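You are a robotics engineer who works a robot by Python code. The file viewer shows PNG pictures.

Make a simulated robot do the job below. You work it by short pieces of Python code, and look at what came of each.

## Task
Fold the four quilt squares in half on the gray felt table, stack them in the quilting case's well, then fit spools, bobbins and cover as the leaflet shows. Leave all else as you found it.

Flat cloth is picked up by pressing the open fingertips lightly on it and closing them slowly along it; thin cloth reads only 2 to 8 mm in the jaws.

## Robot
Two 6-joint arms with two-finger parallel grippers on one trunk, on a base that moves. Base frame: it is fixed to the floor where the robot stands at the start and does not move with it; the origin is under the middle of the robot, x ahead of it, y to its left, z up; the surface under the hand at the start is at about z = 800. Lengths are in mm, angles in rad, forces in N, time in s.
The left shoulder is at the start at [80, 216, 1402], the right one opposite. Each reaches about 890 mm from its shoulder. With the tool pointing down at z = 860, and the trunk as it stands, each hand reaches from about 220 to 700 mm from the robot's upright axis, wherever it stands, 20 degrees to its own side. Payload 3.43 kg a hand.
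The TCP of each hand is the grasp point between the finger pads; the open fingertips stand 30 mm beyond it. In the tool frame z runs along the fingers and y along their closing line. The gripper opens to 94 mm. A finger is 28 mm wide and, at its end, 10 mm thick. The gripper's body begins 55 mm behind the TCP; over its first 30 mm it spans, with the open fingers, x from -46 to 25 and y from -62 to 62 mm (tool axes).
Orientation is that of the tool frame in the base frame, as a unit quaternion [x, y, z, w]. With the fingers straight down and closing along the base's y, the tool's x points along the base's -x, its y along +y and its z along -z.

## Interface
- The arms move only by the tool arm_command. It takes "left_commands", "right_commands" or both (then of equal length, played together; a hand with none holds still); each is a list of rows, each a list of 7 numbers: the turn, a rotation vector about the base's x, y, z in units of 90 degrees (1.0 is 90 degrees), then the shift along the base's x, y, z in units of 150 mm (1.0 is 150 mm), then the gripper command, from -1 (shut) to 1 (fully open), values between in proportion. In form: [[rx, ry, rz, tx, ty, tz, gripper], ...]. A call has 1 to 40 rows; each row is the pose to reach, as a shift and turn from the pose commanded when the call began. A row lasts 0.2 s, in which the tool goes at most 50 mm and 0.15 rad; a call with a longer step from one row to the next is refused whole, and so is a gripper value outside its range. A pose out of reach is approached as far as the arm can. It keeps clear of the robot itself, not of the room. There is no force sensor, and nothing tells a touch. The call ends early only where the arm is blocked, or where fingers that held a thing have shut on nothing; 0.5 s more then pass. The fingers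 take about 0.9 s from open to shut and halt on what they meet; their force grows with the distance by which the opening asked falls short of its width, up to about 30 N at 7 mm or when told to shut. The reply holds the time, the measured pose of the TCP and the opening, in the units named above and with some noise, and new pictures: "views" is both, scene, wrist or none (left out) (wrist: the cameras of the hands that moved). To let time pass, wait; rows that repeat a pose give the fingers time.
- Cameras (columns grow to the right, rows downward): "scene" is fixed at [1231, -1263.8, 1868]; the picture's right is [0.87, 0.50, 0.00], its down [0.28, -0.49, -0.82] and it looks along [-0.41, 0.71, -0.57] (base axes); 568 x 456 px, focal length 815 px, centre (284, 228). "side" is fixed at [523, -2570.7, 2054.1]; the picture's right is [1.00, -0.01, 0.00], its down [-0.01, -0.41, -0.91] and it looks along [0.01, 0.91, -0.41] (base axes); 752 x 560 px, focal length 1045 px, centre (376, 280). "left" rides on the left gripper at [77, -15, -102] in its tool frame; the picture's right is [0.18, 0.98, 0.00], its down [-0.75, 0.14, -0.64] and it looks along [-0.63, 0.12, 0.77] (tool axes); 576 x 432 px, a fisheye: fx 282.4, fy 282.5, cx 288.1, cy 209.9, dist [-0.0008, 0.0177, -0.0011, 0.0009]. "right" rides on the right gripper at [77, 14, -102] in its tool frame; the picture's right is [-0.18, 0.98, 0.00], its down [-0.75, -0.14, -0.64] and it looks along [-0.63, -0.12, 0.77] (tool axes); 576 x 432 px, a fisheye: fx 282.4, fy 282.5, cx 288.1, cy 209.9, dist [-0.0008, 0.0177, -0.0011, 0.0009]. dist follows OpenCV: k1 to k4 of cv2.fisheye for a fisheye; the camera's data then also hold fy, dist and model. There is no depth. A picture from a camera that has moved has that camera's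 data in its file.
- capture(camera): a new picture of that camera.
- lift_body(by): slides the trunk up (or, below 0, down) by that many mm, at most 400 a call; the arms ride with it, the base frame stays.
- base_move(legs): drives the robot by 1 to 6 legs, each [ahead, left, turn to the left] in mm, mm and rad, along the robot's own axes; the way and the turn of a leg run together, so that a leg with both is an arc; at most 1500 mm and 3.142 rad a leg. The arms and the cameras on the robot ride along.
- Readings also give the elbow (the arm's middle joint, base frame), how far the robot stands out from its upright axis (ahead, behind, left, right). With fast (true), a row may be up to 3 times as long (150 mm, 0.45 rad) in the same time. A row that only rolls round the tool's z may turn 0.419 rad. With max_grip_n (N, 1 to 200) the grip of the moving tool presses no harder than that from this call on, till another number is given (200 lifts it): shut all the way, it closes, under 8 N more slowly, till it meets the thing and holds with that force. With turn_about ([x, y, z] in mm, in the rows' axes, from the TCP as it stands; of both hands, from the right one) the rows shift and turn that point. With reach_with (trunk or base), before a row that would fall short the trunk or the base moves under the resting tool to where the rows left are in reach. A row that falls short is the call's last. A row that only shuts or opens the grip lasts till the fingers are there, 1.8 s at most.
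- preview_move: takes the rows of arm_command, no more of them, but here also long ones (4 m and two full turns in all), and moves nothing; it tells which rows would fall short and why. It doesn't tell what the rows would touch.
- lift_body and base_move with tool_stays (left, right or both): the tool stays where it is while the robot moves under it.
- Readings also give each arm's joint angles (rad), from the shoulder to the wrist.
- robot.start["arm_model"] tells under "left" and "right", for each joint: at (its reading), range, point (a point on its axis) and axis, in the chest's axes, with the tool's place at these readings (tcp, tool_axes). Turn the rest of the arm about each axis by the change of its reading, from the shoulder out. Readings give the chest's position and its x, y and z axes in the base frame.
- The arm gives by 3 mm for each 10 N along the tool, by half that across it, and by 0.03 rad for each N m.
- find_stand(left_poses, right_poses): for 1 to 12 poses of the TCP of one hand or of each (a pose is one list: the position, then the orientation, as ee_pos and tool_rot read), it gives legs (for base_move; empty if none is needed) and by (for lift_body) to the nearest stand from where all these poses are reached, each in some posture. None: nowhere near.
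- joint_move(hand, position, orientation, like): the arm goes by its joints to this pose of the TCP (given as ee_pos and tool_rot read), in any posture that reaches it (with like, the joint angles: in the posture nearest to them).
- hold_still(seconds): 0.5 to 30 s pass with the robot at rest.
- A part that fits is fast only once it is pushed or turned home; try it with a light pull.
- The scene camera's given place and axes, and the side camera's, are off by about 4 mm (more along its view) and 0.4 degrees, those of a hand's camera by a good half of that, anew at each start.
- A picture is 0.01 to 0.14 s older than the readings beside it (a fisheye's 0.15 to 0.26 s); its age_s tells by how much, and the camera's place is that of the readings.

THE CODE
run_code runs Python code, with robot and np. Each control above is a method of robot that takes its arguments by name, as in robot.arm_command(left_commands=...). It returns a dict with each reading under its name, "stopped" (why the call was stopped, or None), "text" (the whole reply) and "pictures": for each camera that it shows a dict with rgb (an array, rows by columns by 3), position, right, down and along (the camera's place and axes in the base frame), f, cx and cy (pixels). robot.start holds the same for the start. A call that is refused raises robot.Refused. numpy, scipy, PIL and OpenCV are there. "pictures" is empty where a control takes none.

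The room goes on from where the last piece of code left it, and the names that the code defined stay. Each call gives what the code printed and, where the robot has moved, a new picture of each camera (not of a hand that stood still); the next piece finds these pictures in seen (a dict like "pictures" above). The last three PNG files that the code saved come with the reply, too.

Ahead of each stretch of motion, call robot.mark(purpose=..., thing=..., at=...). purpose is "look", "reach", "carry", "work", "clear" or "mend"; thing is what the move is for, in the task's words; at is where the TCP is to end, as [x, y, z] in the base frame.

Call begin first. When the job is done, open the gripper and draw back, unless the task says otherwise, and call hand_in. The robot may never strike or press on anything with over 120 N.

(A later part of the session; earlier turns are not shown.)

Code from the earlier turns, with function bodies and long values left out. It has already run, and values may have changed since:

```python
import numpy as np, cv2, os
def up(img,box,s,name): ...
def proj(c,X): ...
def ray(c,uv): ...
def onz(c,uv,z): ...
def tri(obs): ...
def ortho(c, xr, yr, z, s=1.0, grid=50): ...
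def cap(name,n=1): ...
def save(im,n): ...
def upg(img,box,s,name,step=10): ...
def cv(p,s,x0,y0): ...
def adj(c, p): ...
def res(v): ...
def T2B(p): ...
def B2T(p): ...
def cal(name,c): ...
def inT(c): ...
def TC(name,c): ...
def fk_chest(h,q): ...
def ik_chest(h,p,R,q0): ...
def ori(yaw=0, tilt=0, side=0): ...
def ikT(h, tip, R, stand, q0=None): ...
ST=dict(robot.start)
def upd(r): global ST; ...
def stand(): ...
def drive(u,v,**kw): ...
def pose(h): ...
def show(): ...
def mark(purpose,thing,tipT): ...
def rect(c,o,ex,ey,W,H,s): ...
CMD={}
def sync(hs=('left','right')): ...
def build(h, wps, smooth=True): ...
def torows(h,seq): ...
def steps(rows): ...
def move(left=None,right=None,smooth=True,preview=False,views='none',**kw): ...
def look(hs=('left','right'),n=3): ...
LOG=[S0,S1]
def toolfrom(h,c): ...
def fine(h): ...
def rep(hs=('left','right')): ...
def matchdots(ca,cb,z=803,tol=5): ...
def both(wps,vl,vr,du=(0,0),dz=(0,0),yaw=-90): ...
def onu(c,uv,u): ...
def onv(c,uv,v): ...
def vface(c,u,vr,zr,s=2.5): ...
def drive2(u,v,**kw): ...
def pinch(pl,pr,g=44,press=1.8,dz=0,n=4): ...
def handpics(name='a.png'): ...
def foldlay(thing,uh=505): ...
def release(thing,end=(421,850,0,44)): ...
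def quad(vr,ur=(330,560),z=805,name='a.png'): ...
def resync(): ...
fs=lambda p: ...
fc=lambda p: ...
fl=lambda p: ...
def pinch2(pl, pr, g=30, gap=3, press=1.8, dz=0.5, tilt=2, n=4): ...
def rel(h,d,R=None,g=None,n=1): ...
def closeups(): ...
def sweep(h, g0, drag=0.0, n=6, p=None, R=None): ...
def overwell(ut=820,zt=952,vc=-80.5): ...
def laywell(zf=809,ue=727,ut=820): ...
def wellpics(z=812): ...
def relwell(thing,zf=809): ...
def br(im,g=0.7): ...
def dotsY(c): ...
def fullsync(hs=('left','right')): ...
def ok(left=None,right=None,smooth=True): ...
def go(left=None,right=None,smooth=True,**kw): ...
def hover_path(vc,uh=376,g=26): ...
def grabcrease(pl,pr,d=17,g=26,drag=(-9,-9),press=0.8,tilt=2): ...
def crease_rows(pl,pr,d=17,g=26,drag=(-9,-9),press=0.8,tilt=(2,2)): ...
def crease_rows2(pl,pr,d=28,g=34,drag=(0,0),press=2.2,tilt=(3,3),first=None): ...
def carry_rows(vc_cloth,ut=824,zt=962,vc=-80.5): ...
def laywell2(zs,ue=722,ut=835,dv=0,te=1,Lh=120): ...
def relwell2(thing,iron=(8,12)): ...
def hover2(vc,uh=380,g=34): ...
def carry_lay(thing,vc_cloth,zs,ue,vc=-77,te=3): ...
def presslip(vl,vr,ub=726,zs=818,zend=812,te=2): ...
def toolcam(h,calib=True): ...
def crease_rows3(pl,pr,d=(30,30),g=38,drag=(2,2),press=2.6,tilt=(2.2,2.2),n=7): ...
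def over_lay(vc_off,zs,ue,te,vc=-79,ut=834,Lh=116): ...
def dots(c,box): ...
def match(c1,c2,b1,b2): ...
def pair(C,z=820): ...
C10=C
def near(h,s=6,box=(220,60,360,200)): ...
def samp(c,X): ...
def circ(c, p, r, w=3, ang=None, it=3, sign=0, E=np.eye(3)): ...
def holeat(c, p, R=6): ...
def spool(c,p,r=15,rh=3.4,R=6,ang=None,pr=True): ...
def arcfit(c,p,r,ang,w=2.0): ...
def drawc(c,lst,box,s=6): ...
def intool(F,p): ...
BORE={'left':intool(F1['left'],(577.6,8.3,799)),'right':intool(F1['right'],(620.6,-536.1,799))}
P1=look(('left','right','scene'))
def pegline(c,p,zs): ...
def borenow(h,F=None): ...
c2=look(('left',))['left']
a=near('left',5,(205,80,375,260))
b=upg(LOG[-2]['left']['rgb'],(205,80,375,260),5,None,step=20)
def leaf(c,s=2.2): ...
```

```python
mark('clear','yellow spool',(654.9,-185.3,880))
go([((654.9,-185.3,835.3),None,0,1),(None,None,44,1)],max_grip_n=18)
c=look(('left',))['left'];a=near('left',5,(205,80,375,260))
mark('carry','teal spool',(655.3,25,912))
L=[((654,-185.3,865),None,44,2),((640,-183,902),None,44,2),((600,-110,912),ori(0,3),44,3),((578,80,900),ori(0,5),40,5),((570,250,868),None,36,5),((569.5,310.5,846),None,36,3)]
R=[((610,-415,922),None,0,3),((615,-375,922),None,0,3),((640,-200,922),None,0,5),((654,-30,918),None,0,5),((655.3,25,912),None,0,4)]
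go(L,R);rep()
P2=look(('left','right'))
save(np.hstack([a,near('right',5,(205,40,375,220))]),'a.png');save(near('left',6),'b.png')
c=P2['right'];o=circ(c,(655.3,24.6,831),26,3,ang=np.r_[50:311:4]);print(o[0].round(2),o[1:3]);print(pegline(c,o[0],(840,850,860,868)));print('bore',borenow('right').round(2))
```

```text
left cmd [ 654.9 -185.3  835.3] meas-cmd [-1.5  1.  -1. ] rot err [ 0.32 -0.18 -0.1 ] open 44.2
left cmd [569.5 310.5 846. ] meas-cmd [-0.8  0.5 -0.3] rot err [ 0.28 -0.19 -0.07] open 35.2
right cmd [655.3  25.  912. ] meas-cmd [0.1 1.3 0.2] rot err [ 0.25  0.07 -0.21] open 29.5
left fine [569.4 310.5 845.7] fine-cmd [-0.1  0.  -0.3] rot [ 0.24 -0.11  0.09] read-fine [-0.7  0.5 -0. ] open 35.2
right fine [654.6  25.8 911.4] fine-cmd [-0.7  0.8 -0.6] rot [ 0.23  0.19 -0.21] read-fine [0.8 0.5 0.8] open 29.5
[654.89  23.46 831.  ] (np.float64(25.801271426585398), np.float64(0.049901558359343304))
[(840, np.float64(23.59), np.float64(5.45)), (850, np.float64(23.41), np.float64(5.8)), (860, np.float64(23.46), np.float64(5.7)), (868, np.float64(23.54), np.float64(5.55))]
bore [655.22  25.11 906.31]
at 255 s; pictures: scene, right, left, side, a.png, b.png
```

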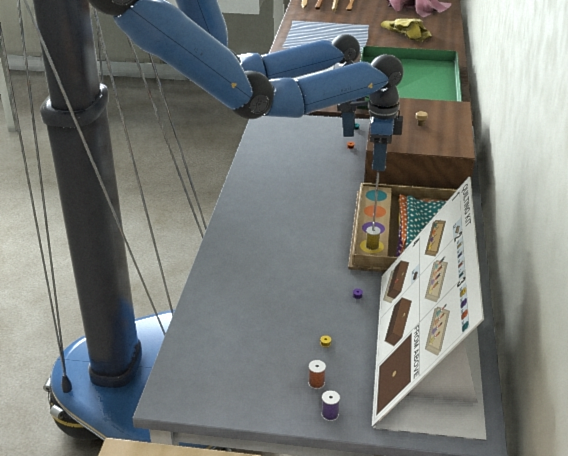

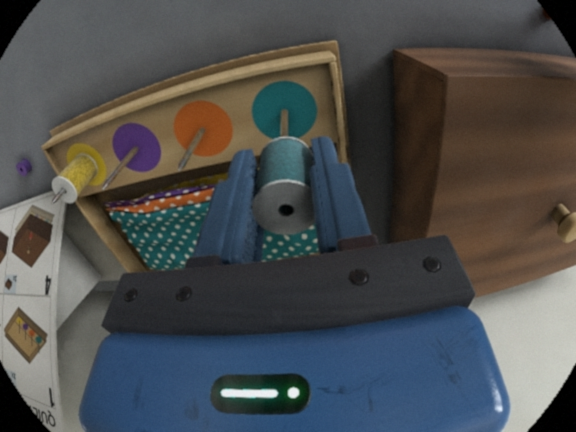

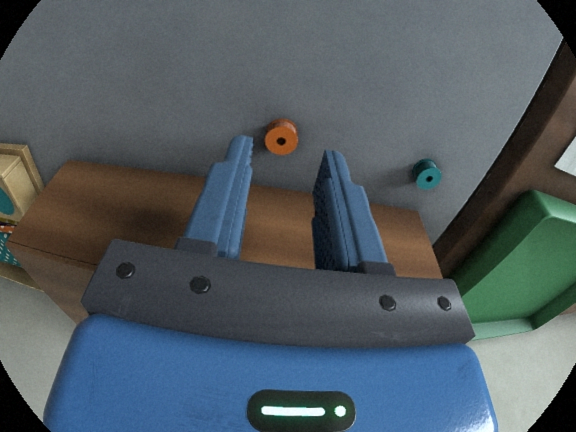

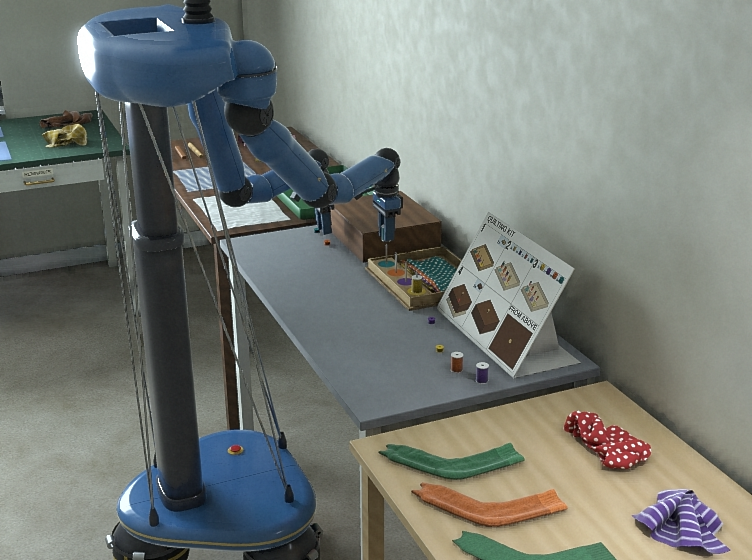

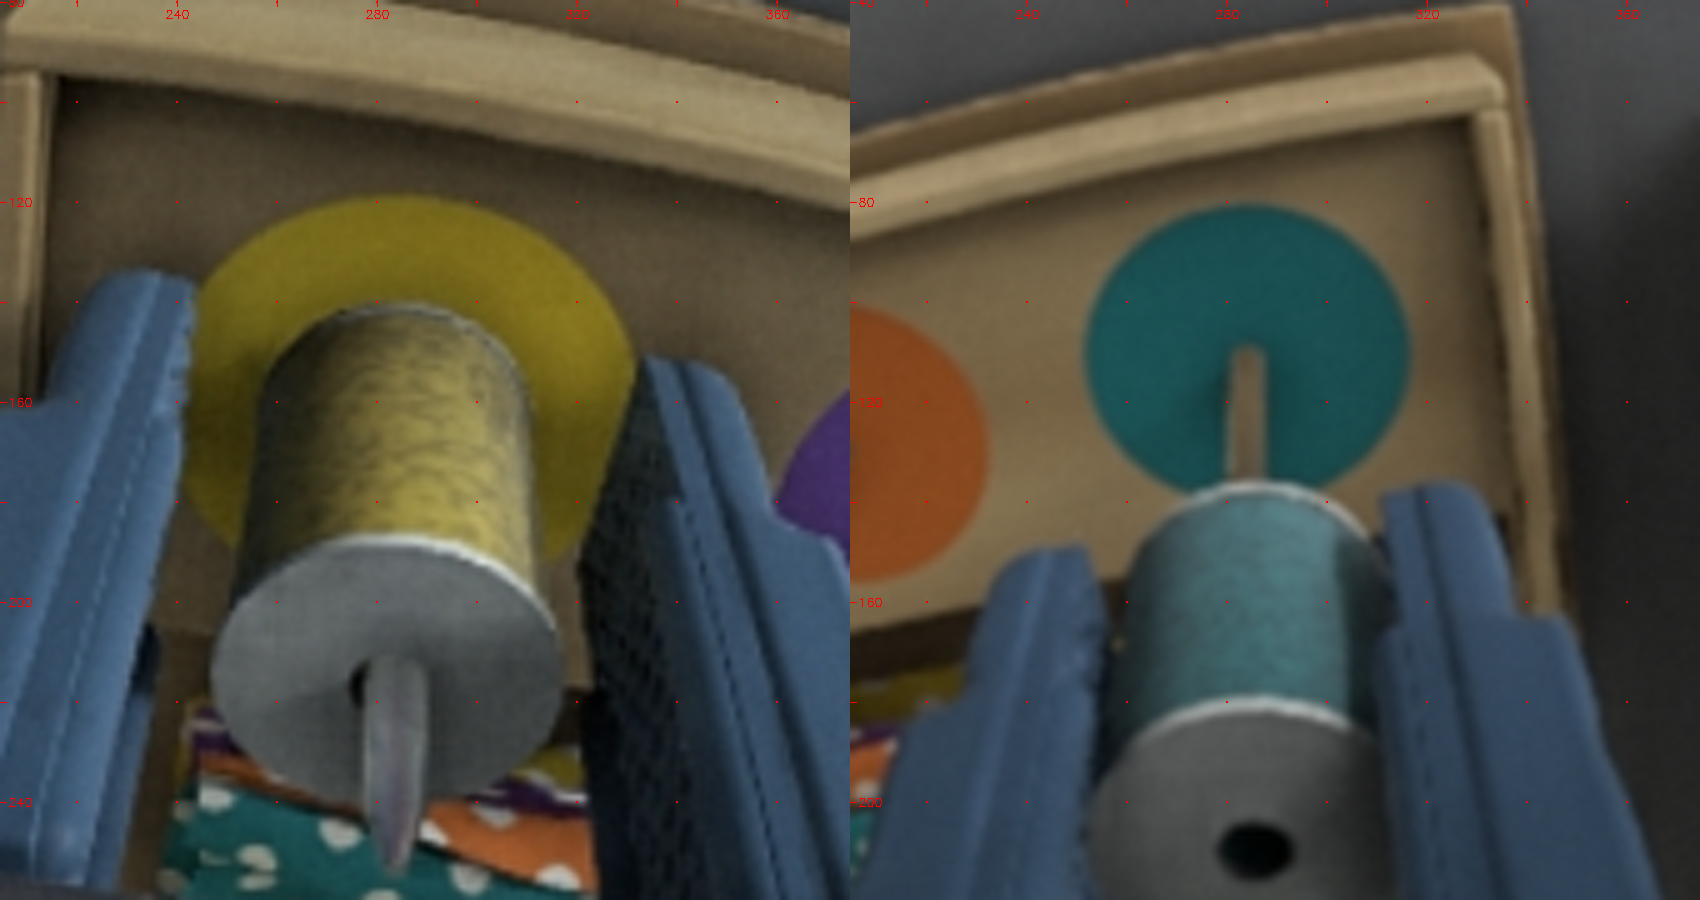

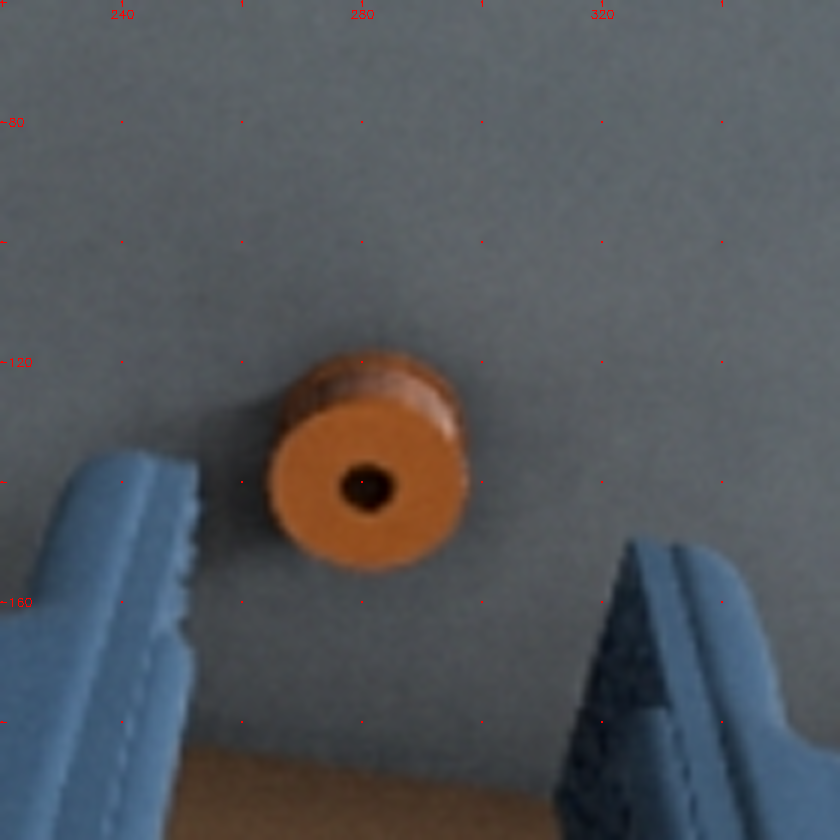

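```python
def thread(h,du,dv,z1,zs,name,n2=5):
    p=CMD[h][0]+[du,dv,0];f0=fine(h);e0=f0[0]-CMD[h][0]
    mark('carry',name,(p[0],p[1],zs))
    w=[((p[0],p[1],p[2]-6),None,0,2),((p[0],p[1],z1),None,0,3)]
    go(**{h:w});e=fine(h)[0]-CMD[h][0];print('defl',(e-e0).round(1))
    if e[2]-e0[2]>1.2: print('RESISTANCE');return False
    w=([((p[0],p[1],zs+12),None,0,n2)] if z1-zs>25 else [])+[((p[0],p[1],zs),None,0,3)]
    go(**{h:w});rep((h,));return True
thread('right',-0.3,-1.1,892,831.5,'teal spool')
c=look(('right',))['right'];save(near('right',5,(205,80,375,260)),'a.png');print(ST['right_joint angles'])
```

```text
right cmd [655.   23.9 892. ] meas-cmd [-0.2  1.1  0.1] rot err [ 0.25  0.07 -0.1 ] open 29.5
defl [-0.3 -0.  -0.1]
right cmd [655.   23.9 831.5] meas-cmd [0.4 1.5 3.3] rot err [ 0.22 -0.04 -0.21] open 29.5
right fine [654.8  24.9 834. ] fine-cmd [-0.2  1.   2.5] rot [ 0.16  0.1  -0.19] read-fine [0.7 0.5 0.8] open 29.5
[-0.555, 0.724, 0.0, 0.634, 0.003, -1.356, 0.567]
at 258 s; pictures: scene, right, side, a.png
```

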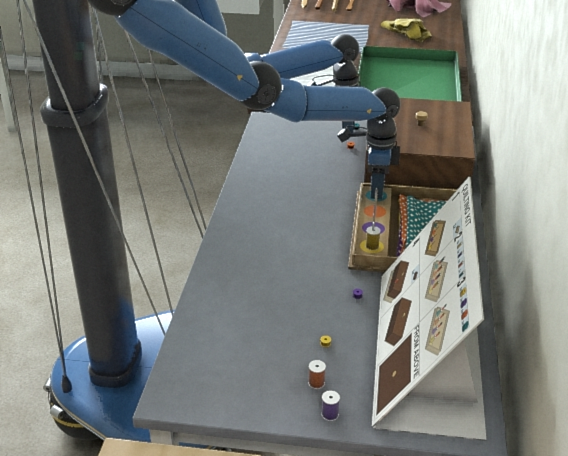

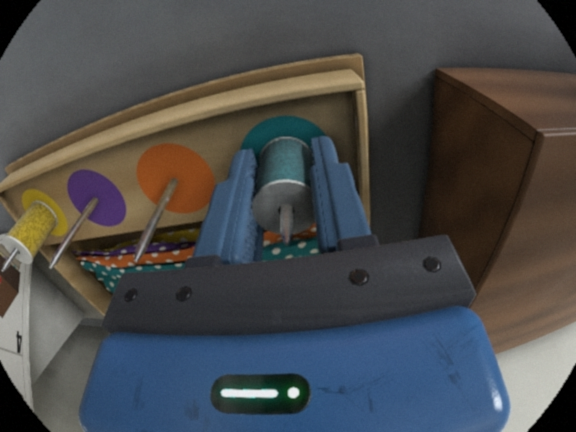

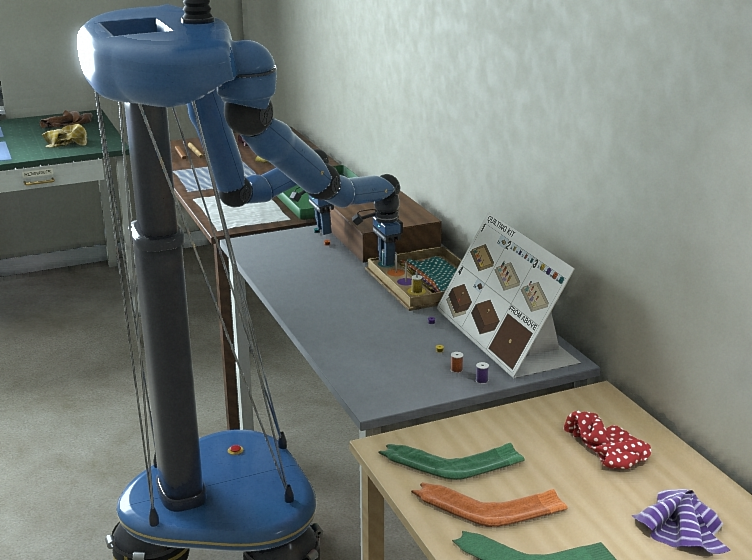

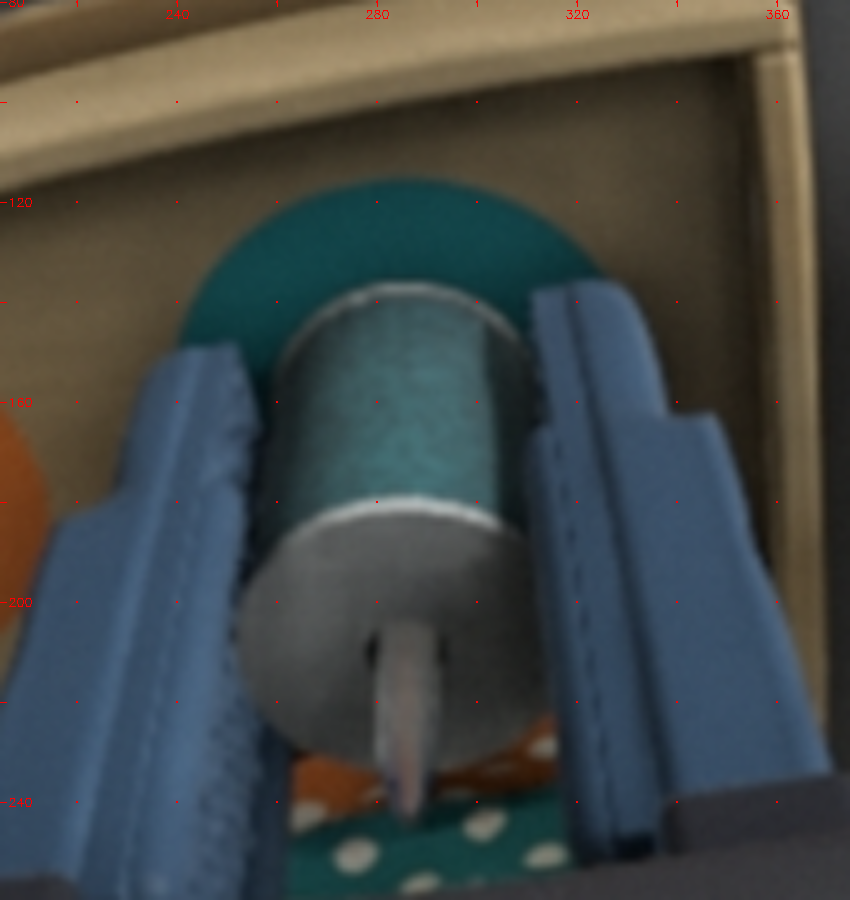

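```python
mark('work','teal spool (press home)',(655,23.9,834))
go(right=[((655,23.9,825),None,0,3)],max_grip_n=30);rep(('right',))
c2=look(('right',))['right'];save(np.hstack([upg(c['rgb'],(205,80,375,260),5,None,step=20),near('right',5,(205,80,375,260))]),'a.png')
```

```text
right cmd [655.   23.9 825. ] meas-cmd [0.4 1.6 9.8] rot err [ 0.25  0.07 -0.1 ] open 29.2
right fine [654.8  25.  833.9] fine-cmd [-0.2  1.1  8.9] rot [ 0.11  0.14 -0.18] read-fine [0.7 0.5 0.9] open 29.2
at 259 s; pictures: scene, side, a.png
```

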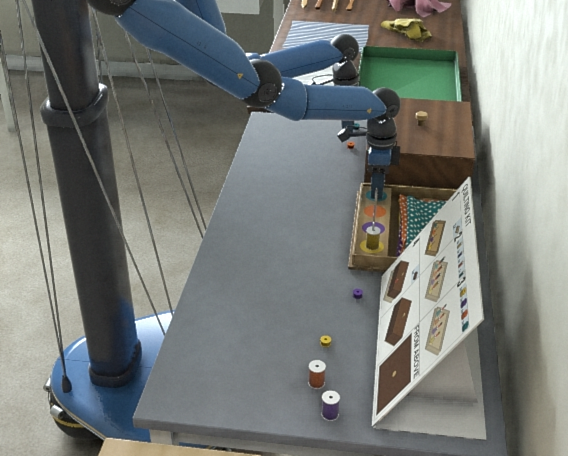

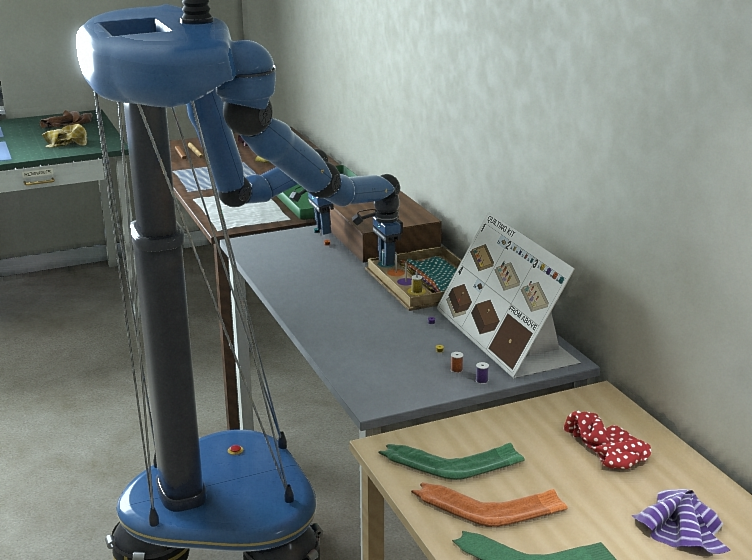

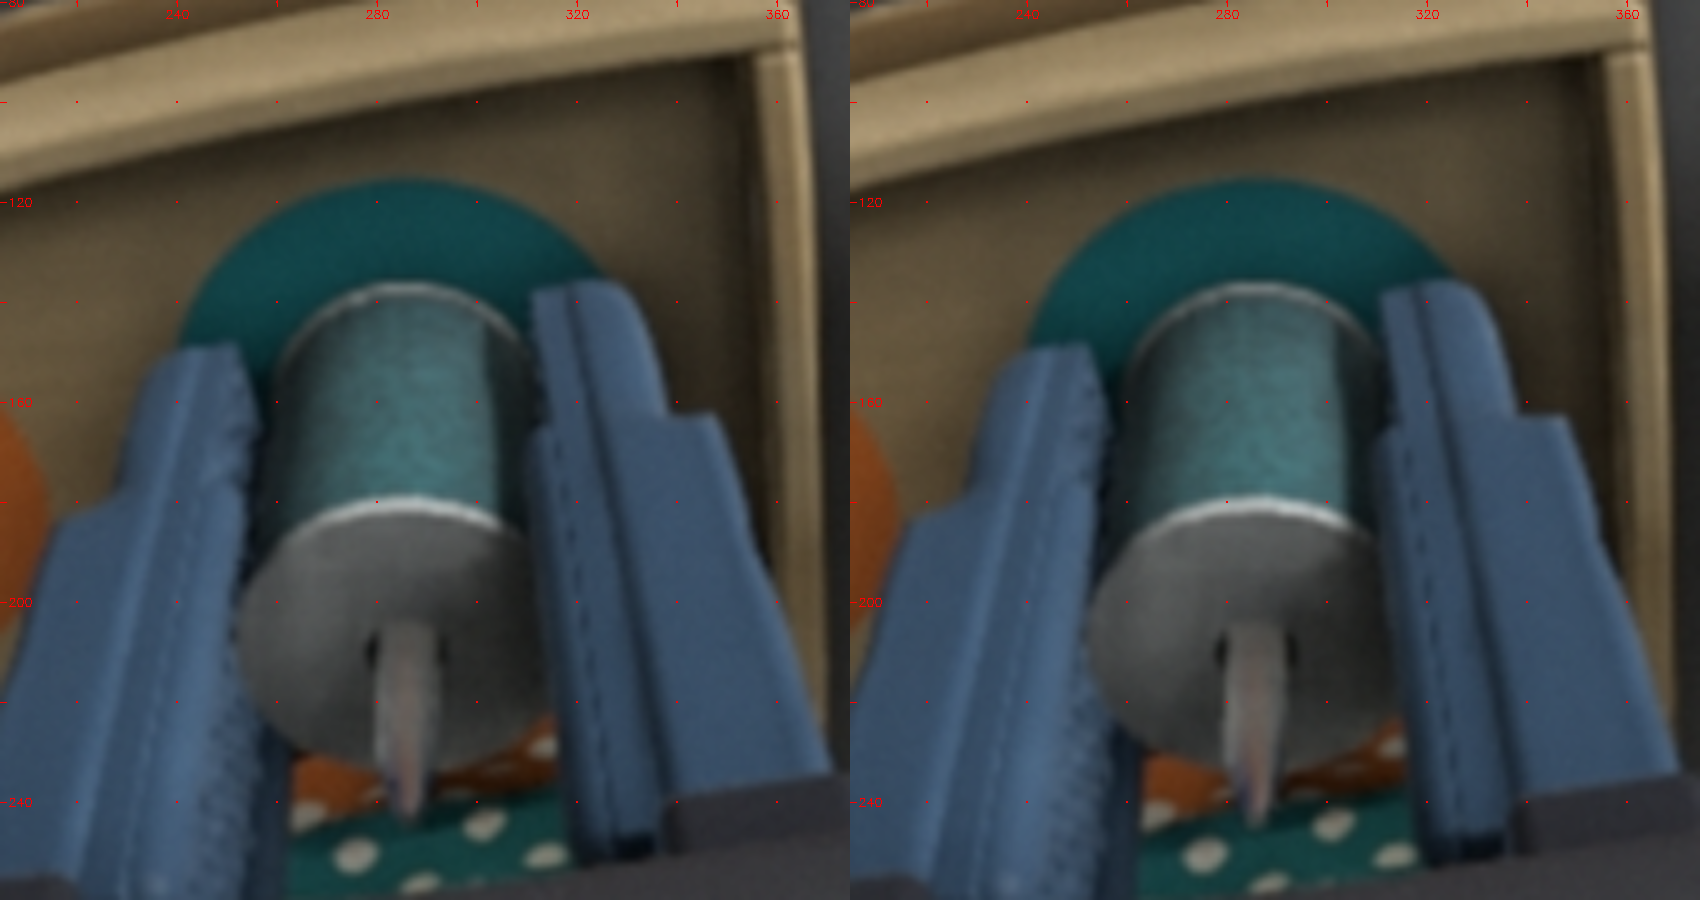

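```python
hb,ob=spool(P2['left'],(572.6,308,811),10.3,2.8)
spool(P2['left'],(578,413,811),10.3,2.8,R=7);
mark('clear','teal spool',(655,24,900))
go(right=[((655,24.2,833.5),None,0,2),(None,None,44,1)],max_grip_n=18)
mark('reach','orange spool and orange bobbin',(578,-585.7,872))
bx,by=hb[0][:2]
R=[((654,24,865),None,44,2),((640,20,905),None,44,2),((612,-70,918),None,44,3),((588,-300,912),None,46,6),((579,-530,890),None,46,6),((578,-585.7,870),None,46,3)]
L=[((bx-1.5,by+2.3,825),None,34,3),((bx-1.5,by+2.3,803.6),None,32,4),(None,None,32,1)]
go(L,R);rep()
H2=look(('left','right'))
save(np.hstack([near('left',5,(205,80,375,260)),near('right',5,(205,40,375,220))]),'a.png')
spool(H2['left'],(bx,by,811),10.3,2.8);hs,os_=spool(H2['right'],(577.3,-585.6,845));spool(H2['right'],(608.6,-657.2,845));
```

```text
hole [574.38 306.5  811.  ] r 2.88 e 0.05  outer [574.26 306.6  811.  ] r 10.62 e 0.11
hole [569.82 406.93 811.  ] r 3.08 e 0.23  outer [569.06 407.08 811.  ] r 8.53 e 0.41
right cmd [655.   24.2 833.5] meas-cmd [-0.2  1.7  0. ] rot err [ 0.25  0.07 -0.21] open 44.2
left cmd [572.9 308.8 803.6] meas-cmd [-1.   0.4 -0.9] rot err [ 0.3  -0.08 -0.06] open 32.2
right cmd [ 578.  -585.7  870. ] meas-cmd [-0.   0.9  0.7] rot err [ 0.22 -0.04 -0.1 ] open 44.2
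left fine [572.7 308.7 802.8] fine-cmd [-0.2 -0.1 -0.8] rot [ 0.24 -0.04  0.1 ] read-fine [-0.8  0.5 -0.1] open 32.2
right fine [ 577.2 -585.3  869.8] fine-cmd [-0.8  0.4 -0.2] rot [ 0.15  0.1  -0.16] read-fine [0.8 0.5 0.9] open 44.2
hole [574.59 307.52 811.  ] r 2.99 e 0.05  outer [574.55 307.47 811.  ] r 10.60 e 0.10
hole [ 576.82 -584.54  845.  ] r 3.07 e 0.05  outer [ 576.59 -584.43  845.  ] r 15.12 e 0.12
hole [ 614.73 -653.91  845.  ] r 4.74 e 0.17  outer [ 615.51 -653.68  845.  ] r 14.67 e 0.32
at 265 s; pictures: scene, right, left, side, a.png
```

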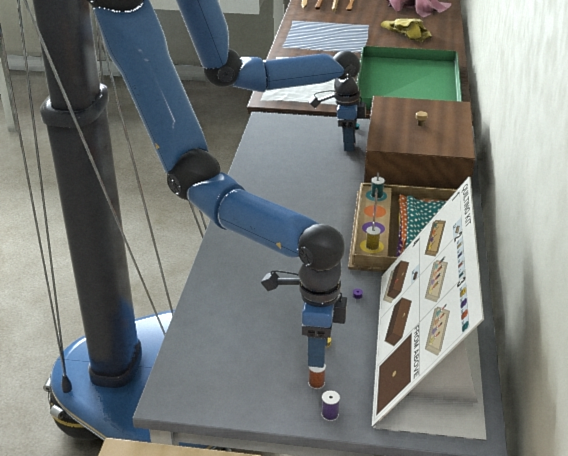

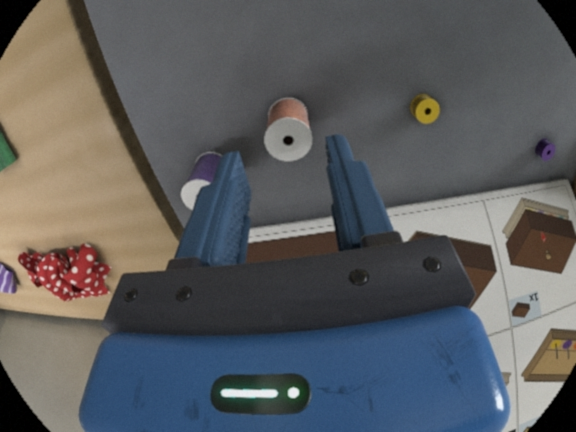

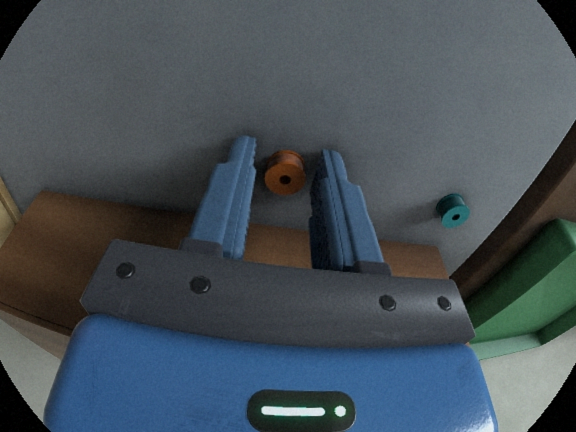

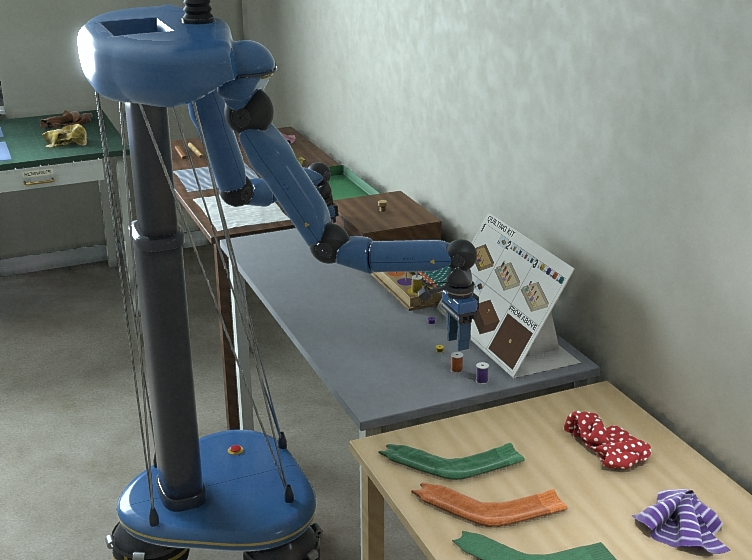

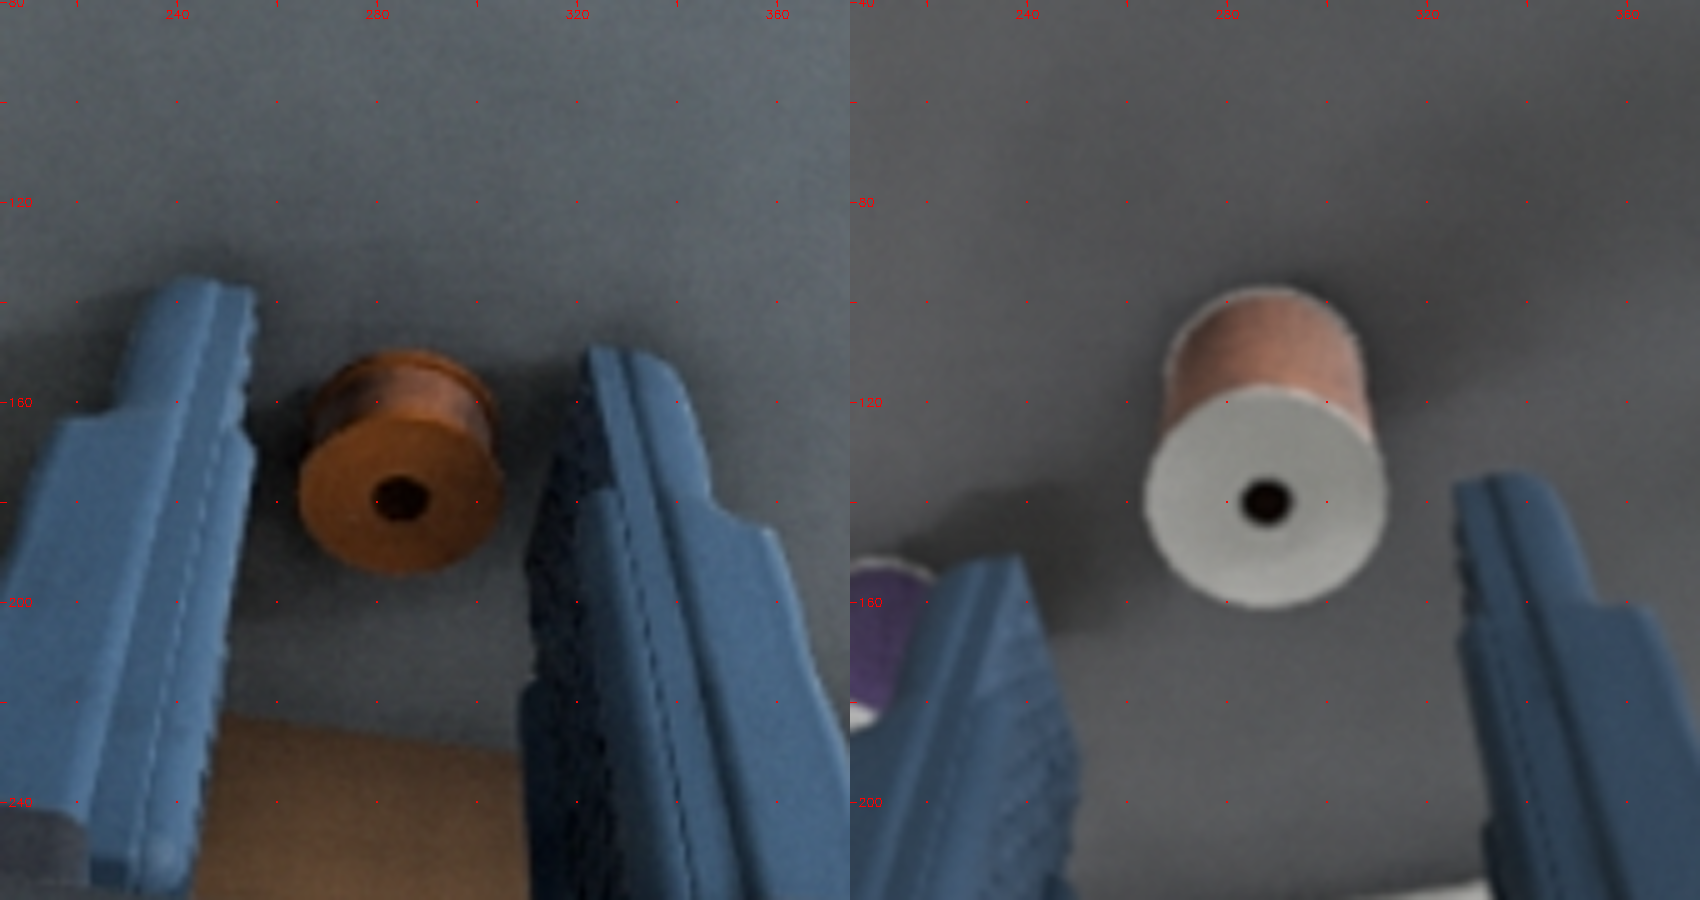

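```python
L=[((573.2,309.7,803.6),None,30,6),(None,None,0,1)]
R=[((577.4,-584.0,850),None,44,2),((577.4,-584.0,804.5),None,42,4),(None,None,0,1)]
go(L,R,max_grip_n=12);rep()
G2=look(('left','right'));F2={h:fine(h) for h in CMD}
save(np.hstack([near('left',5,(205,90,375,260)),near('right',5,(205,90,375,260))]),'a.png')
hb,ob=spool(G2['left'],(574.6,307.5,811),10.5,3.0,R=3);hs,os_=spool(G2['right'],(576.8,-584.5,845),R=3)
print(arcfit(G2['right'],(577,-584.5,799.5),15.3,np.arange(125,236,3)))
BORE['left']=intool(F2['left'],np.r_[hb[0][:2],799]);BORE['right']=intool(F2['right'],np.r_[hs[0][:2],799]);print(BORE)
```

```text
left cmd [573.2 309.7 803.6] meas-cmd [-0.6  0.4 -0.2] rot err [ 0.41 -0.1  -0.06] open 20.0
right cmd [ 577.4 -584.   804.5] meas-cmd [0.2 1.3 0.5] rot err [ 0.27  0.18 -0.1 ] open 29.2
left fine [573.2 309.4 803.6] fine-cmd [-0.  -0.3  0. ] rot [ 0.31 -0.02  0.11] read-fine [-0.5  0.7 -0.2] open 20.0
right fine [ 576.8 -583.3  804.2] fine-cmd [-0.6  0.7 -0.3] rot [ 0.24  0.28 -0.16] read-fine [0.8 0.6 0.8] open 29.2
hole [574.87 307.32 811.  ] r 2.98 e 0.05  outer [574.67 307.4  811.  ] r 10.50 e 0.25
hole [ 577.71 -584.11  845.  ] r 3.23 e 0.03  outer [ 577.02 -584.25  845.  ] r 15.38 e 0.18
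(array([ 578.93, -584.47,  799.5 ]), np.float64(0.09147679337086068))
{'left': array([-1.27, -2.11,  4.75]), 'right': array([-0.96, -0.83,  5.16])}
at 268 s; pictures: scene, right, left, side, a.png
```

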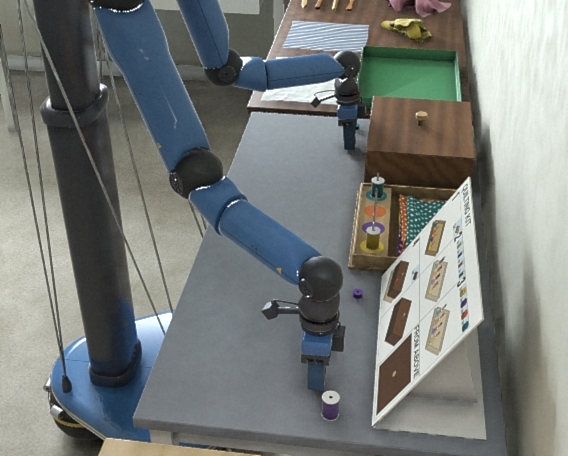

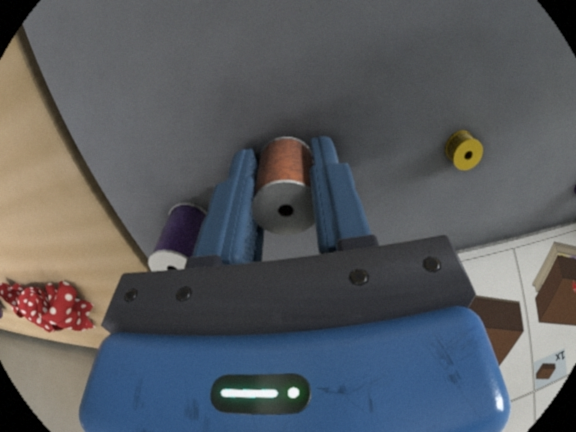

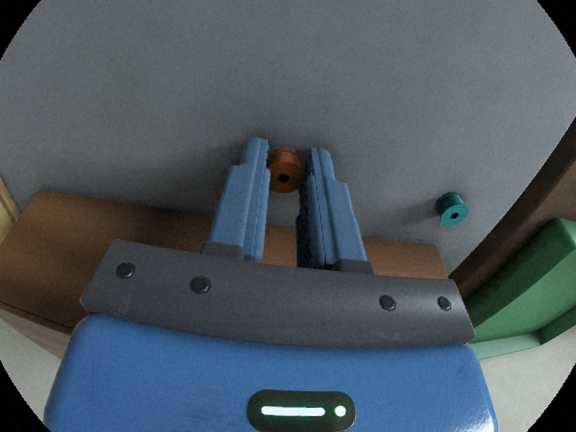

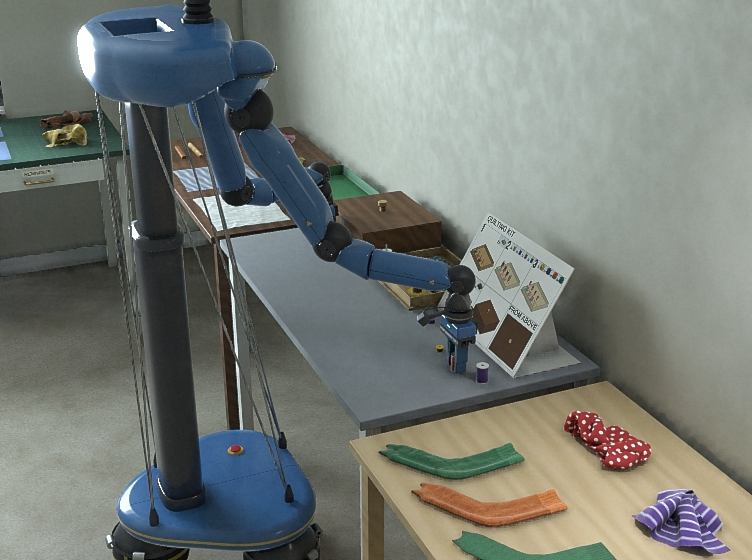

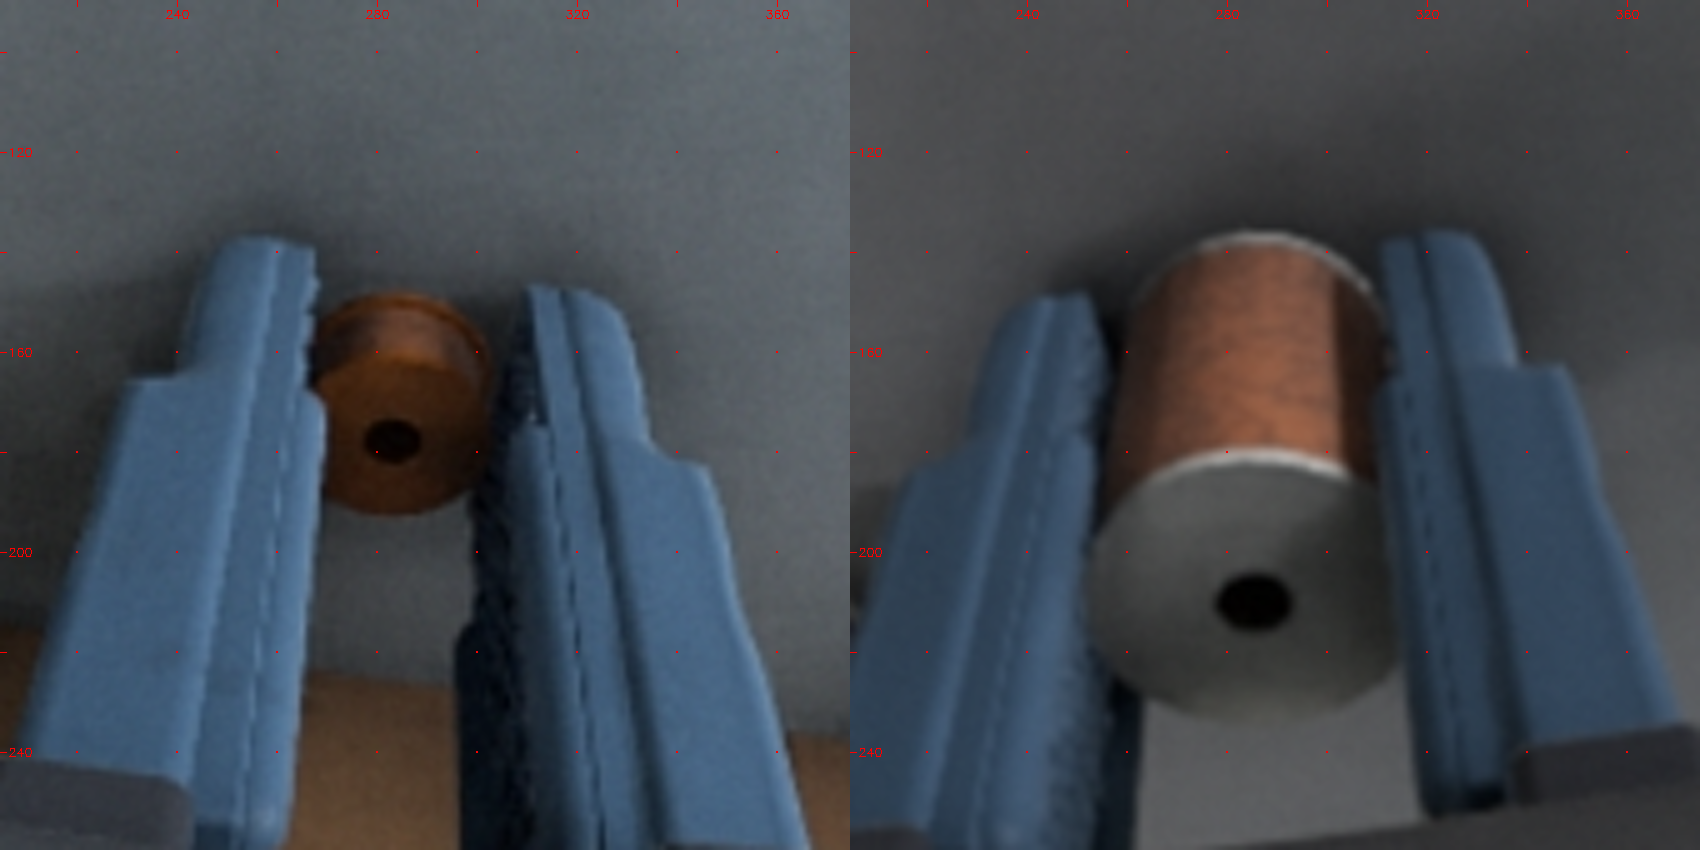

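```python
def align(h,peg,bias=(0,0.5),top=False):
    c=look((h,))[h];o=circ(c,(peg[0],peg[1],831),26,3,ang=np.r_[60:301:4]);pl=pegline(c,o[0],(850,860,868));b=borenow(h)
    print('disc',o[0].round(2),np.round(o[1:3],2),pl,'bore',b.round(2))
    return o[0][0]+bias[0]-b[0],o[0][1]+bias[1]-b[1]
mark('carry','orange spool',(654.6,-46,912))
go(right=[((577.6,-583,850),None,0,3),((588,-540,900),None,0,3),((625,-300,921),None,0,6),((650,-100,919),None,0,5),((654.6,-46,912),None,0,3)])
d=align('right',(655,-46.3));print(d)
save(near('right',5,(205,40,375,260)),'a.png')
if max(abs(d[0]),abs(d[1]))<3:
    thread('right',d[0],d[1],892,832,'orange spool')
    c=look(('right',))['right'];save(near('right',5,(205,80,375,260)),'b.png')
```

```text
right cmd [654.6 -46.  912. ] meas-cmd [0.  1.4 0.9] rot err [ 0.27  0.18 -0.1 ] open 29.2
disc [654.96 -46.44 831.  ] [25.9   0.09] [(850, np.float64(-46.46), np.float64(5.55)), (860, np.float64(-46.39), np.float64(5.5)), (868, np.float64(-46.31), np.float64(5.55))] bore [654.8  -46.03 906.9 ]
(np.float64(0.15901555019047464), np.float64(0.0954109744376268))
right cmd [654.8 -45.9 892. ] meas-cmd [-0.3  1.2  0.8] rot err [ 0.27  0.18 -0.1 ] open 29.2
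defl [-0.3 -0.1 -0. ]
right cmd [654.8 -45.9 832. ] meas-cmd [0.3 1.2 2.3] rot err [ 0.16  0.2  -0.21] open 29.2
right fine [654.3 -45.1 833.3] fine-cmd [-0.5  0.8  1.3] rot [ 0.15  0.25 -0.19] read-fine [0.7 0.4 1. ] open 29.2
at 276 s; pictures: scene, right, side, a.png, b.png
```

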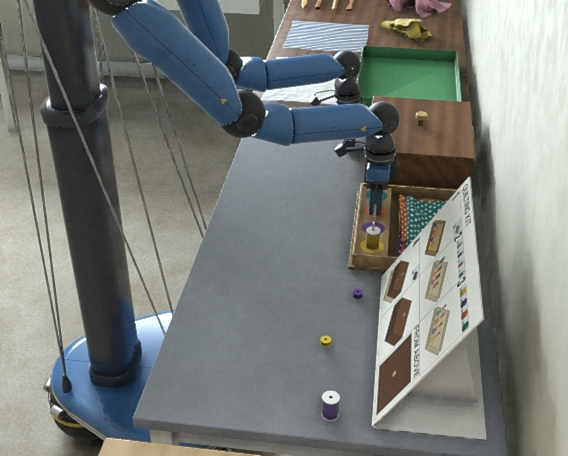

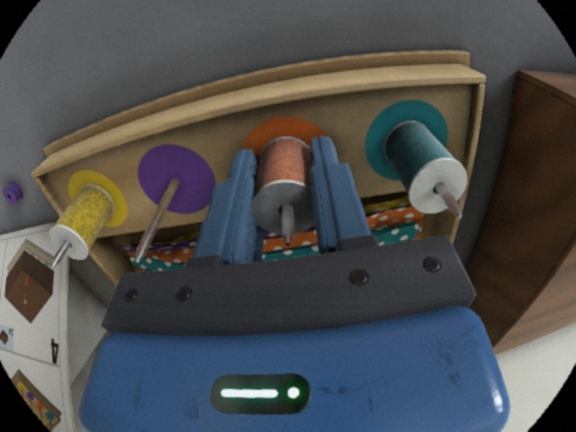

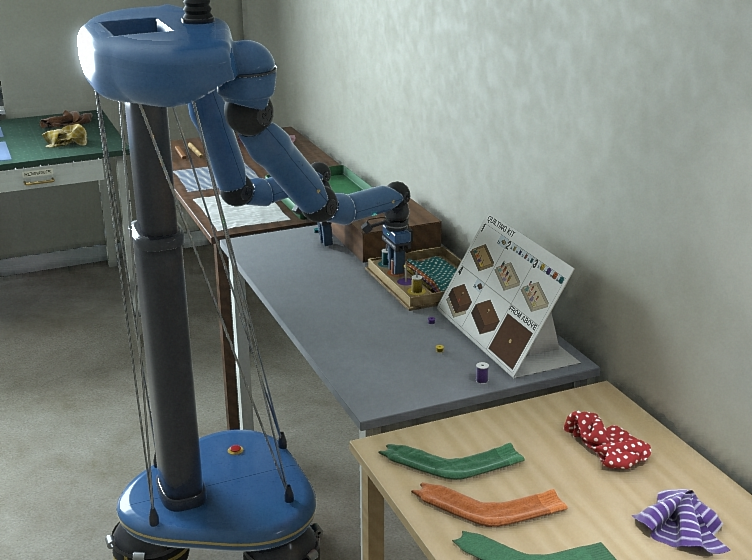

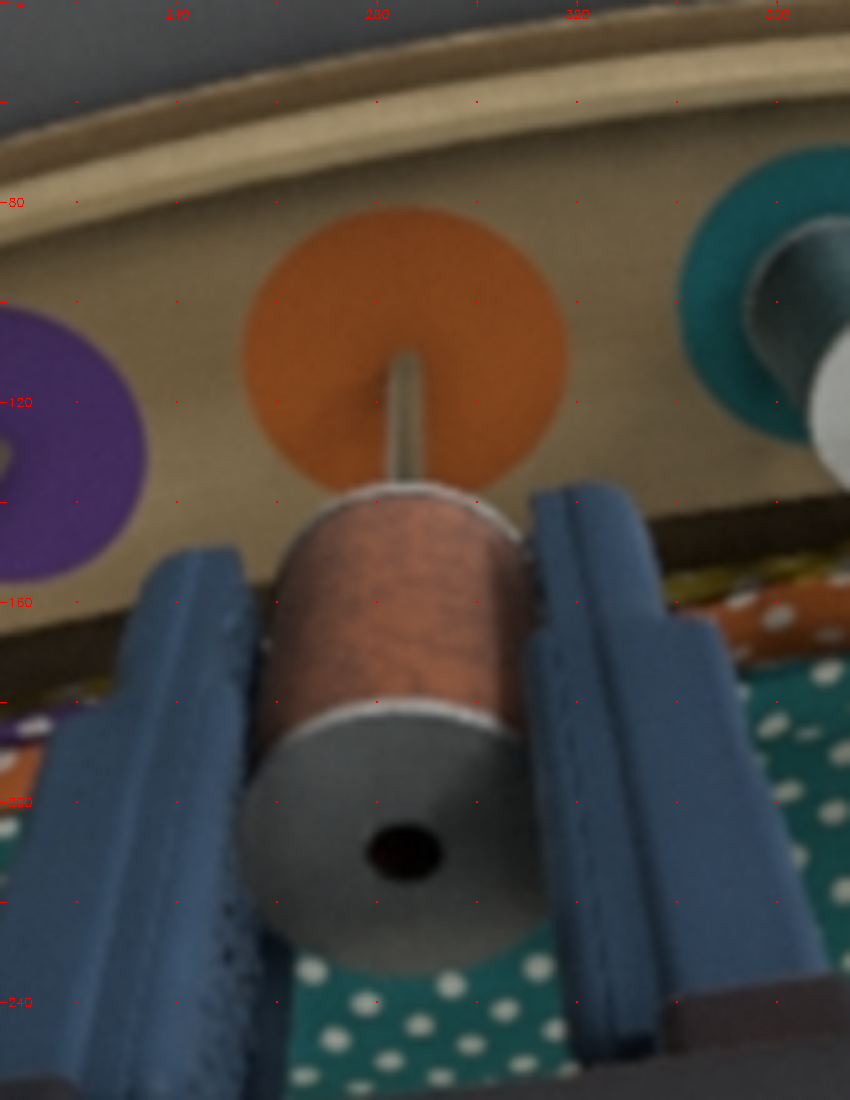

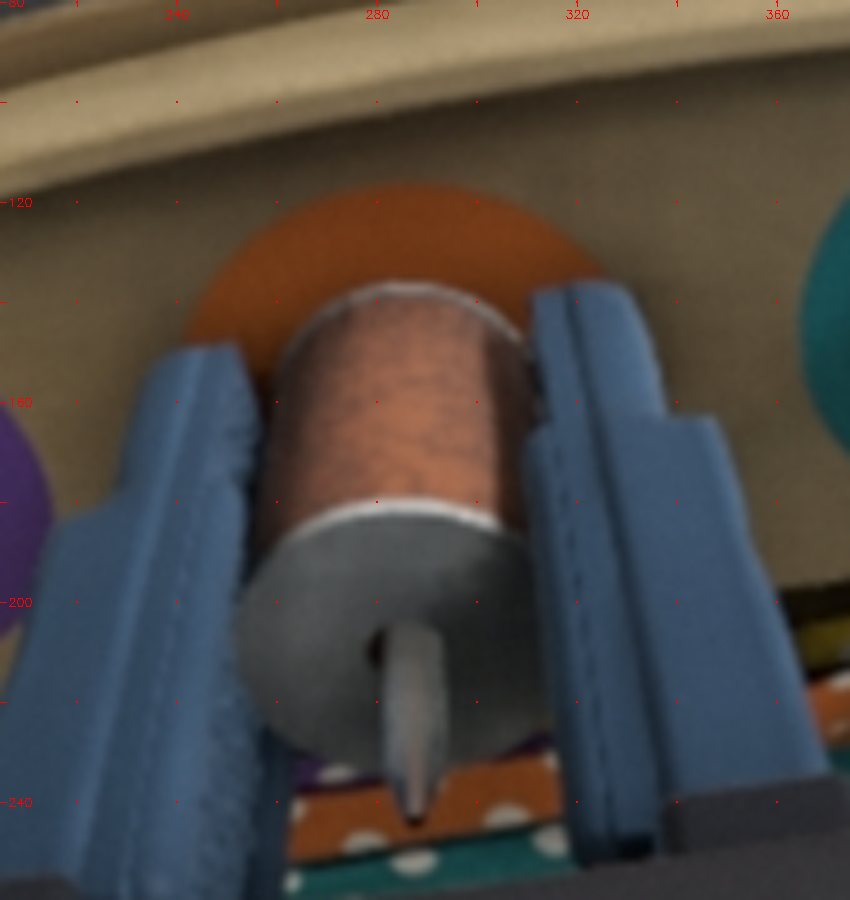

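```python
mark('clear','orange spool',(654,-46,900))
go(right=[(None,None,44,1)])
mark('reach','purple spool',(607,-656,870))
W=[((654,-46,865),None,44,2),((642,-50,905),None,44,2),((618,-140,918),ori(0,1),44,3),((603,-370,912),ori(0,4),46,6),((603,-600,890),ori(0,7),46,6),((604,-656,868),None,46,3)]
print(ok(right=W+[((608.5,-656,805.5),None,42,4)]))
go(right=W);H3=look(('right',));hs,os_=spool(H3['right'],(608.5,-656.5,845));rep(('right',))
save(near('right',5,(205,40,375,220)),'a.png')
```

```text
right cmd [654.8 -45.9 832. ] meas-cmd [-0.4  1.2 -0.2] rot err [ 0.16  0.2  -0.1 ] open 44.2
True
right cmd [ 604. -656.  868.] meas-cmd [-0.9  1.2  0.5] rot err [ 0.56  0.23 -0.02] open 44.2
hole [ 608.32 -656.65  845.  ] r 3.00 e 0.05  outer [ 608.05 -656.48  845.  ] r 15.28 e 0.16
right fine [ 602.3 -655.3  867.7] fine-cmd [-1.7  0.7 -0.3] rot [ 0.4   0.25 -0.1 ] read-fine [0.8 0.5 0.8] open 44.2
at 281 s; pictures: scene, right, side, a.png
```

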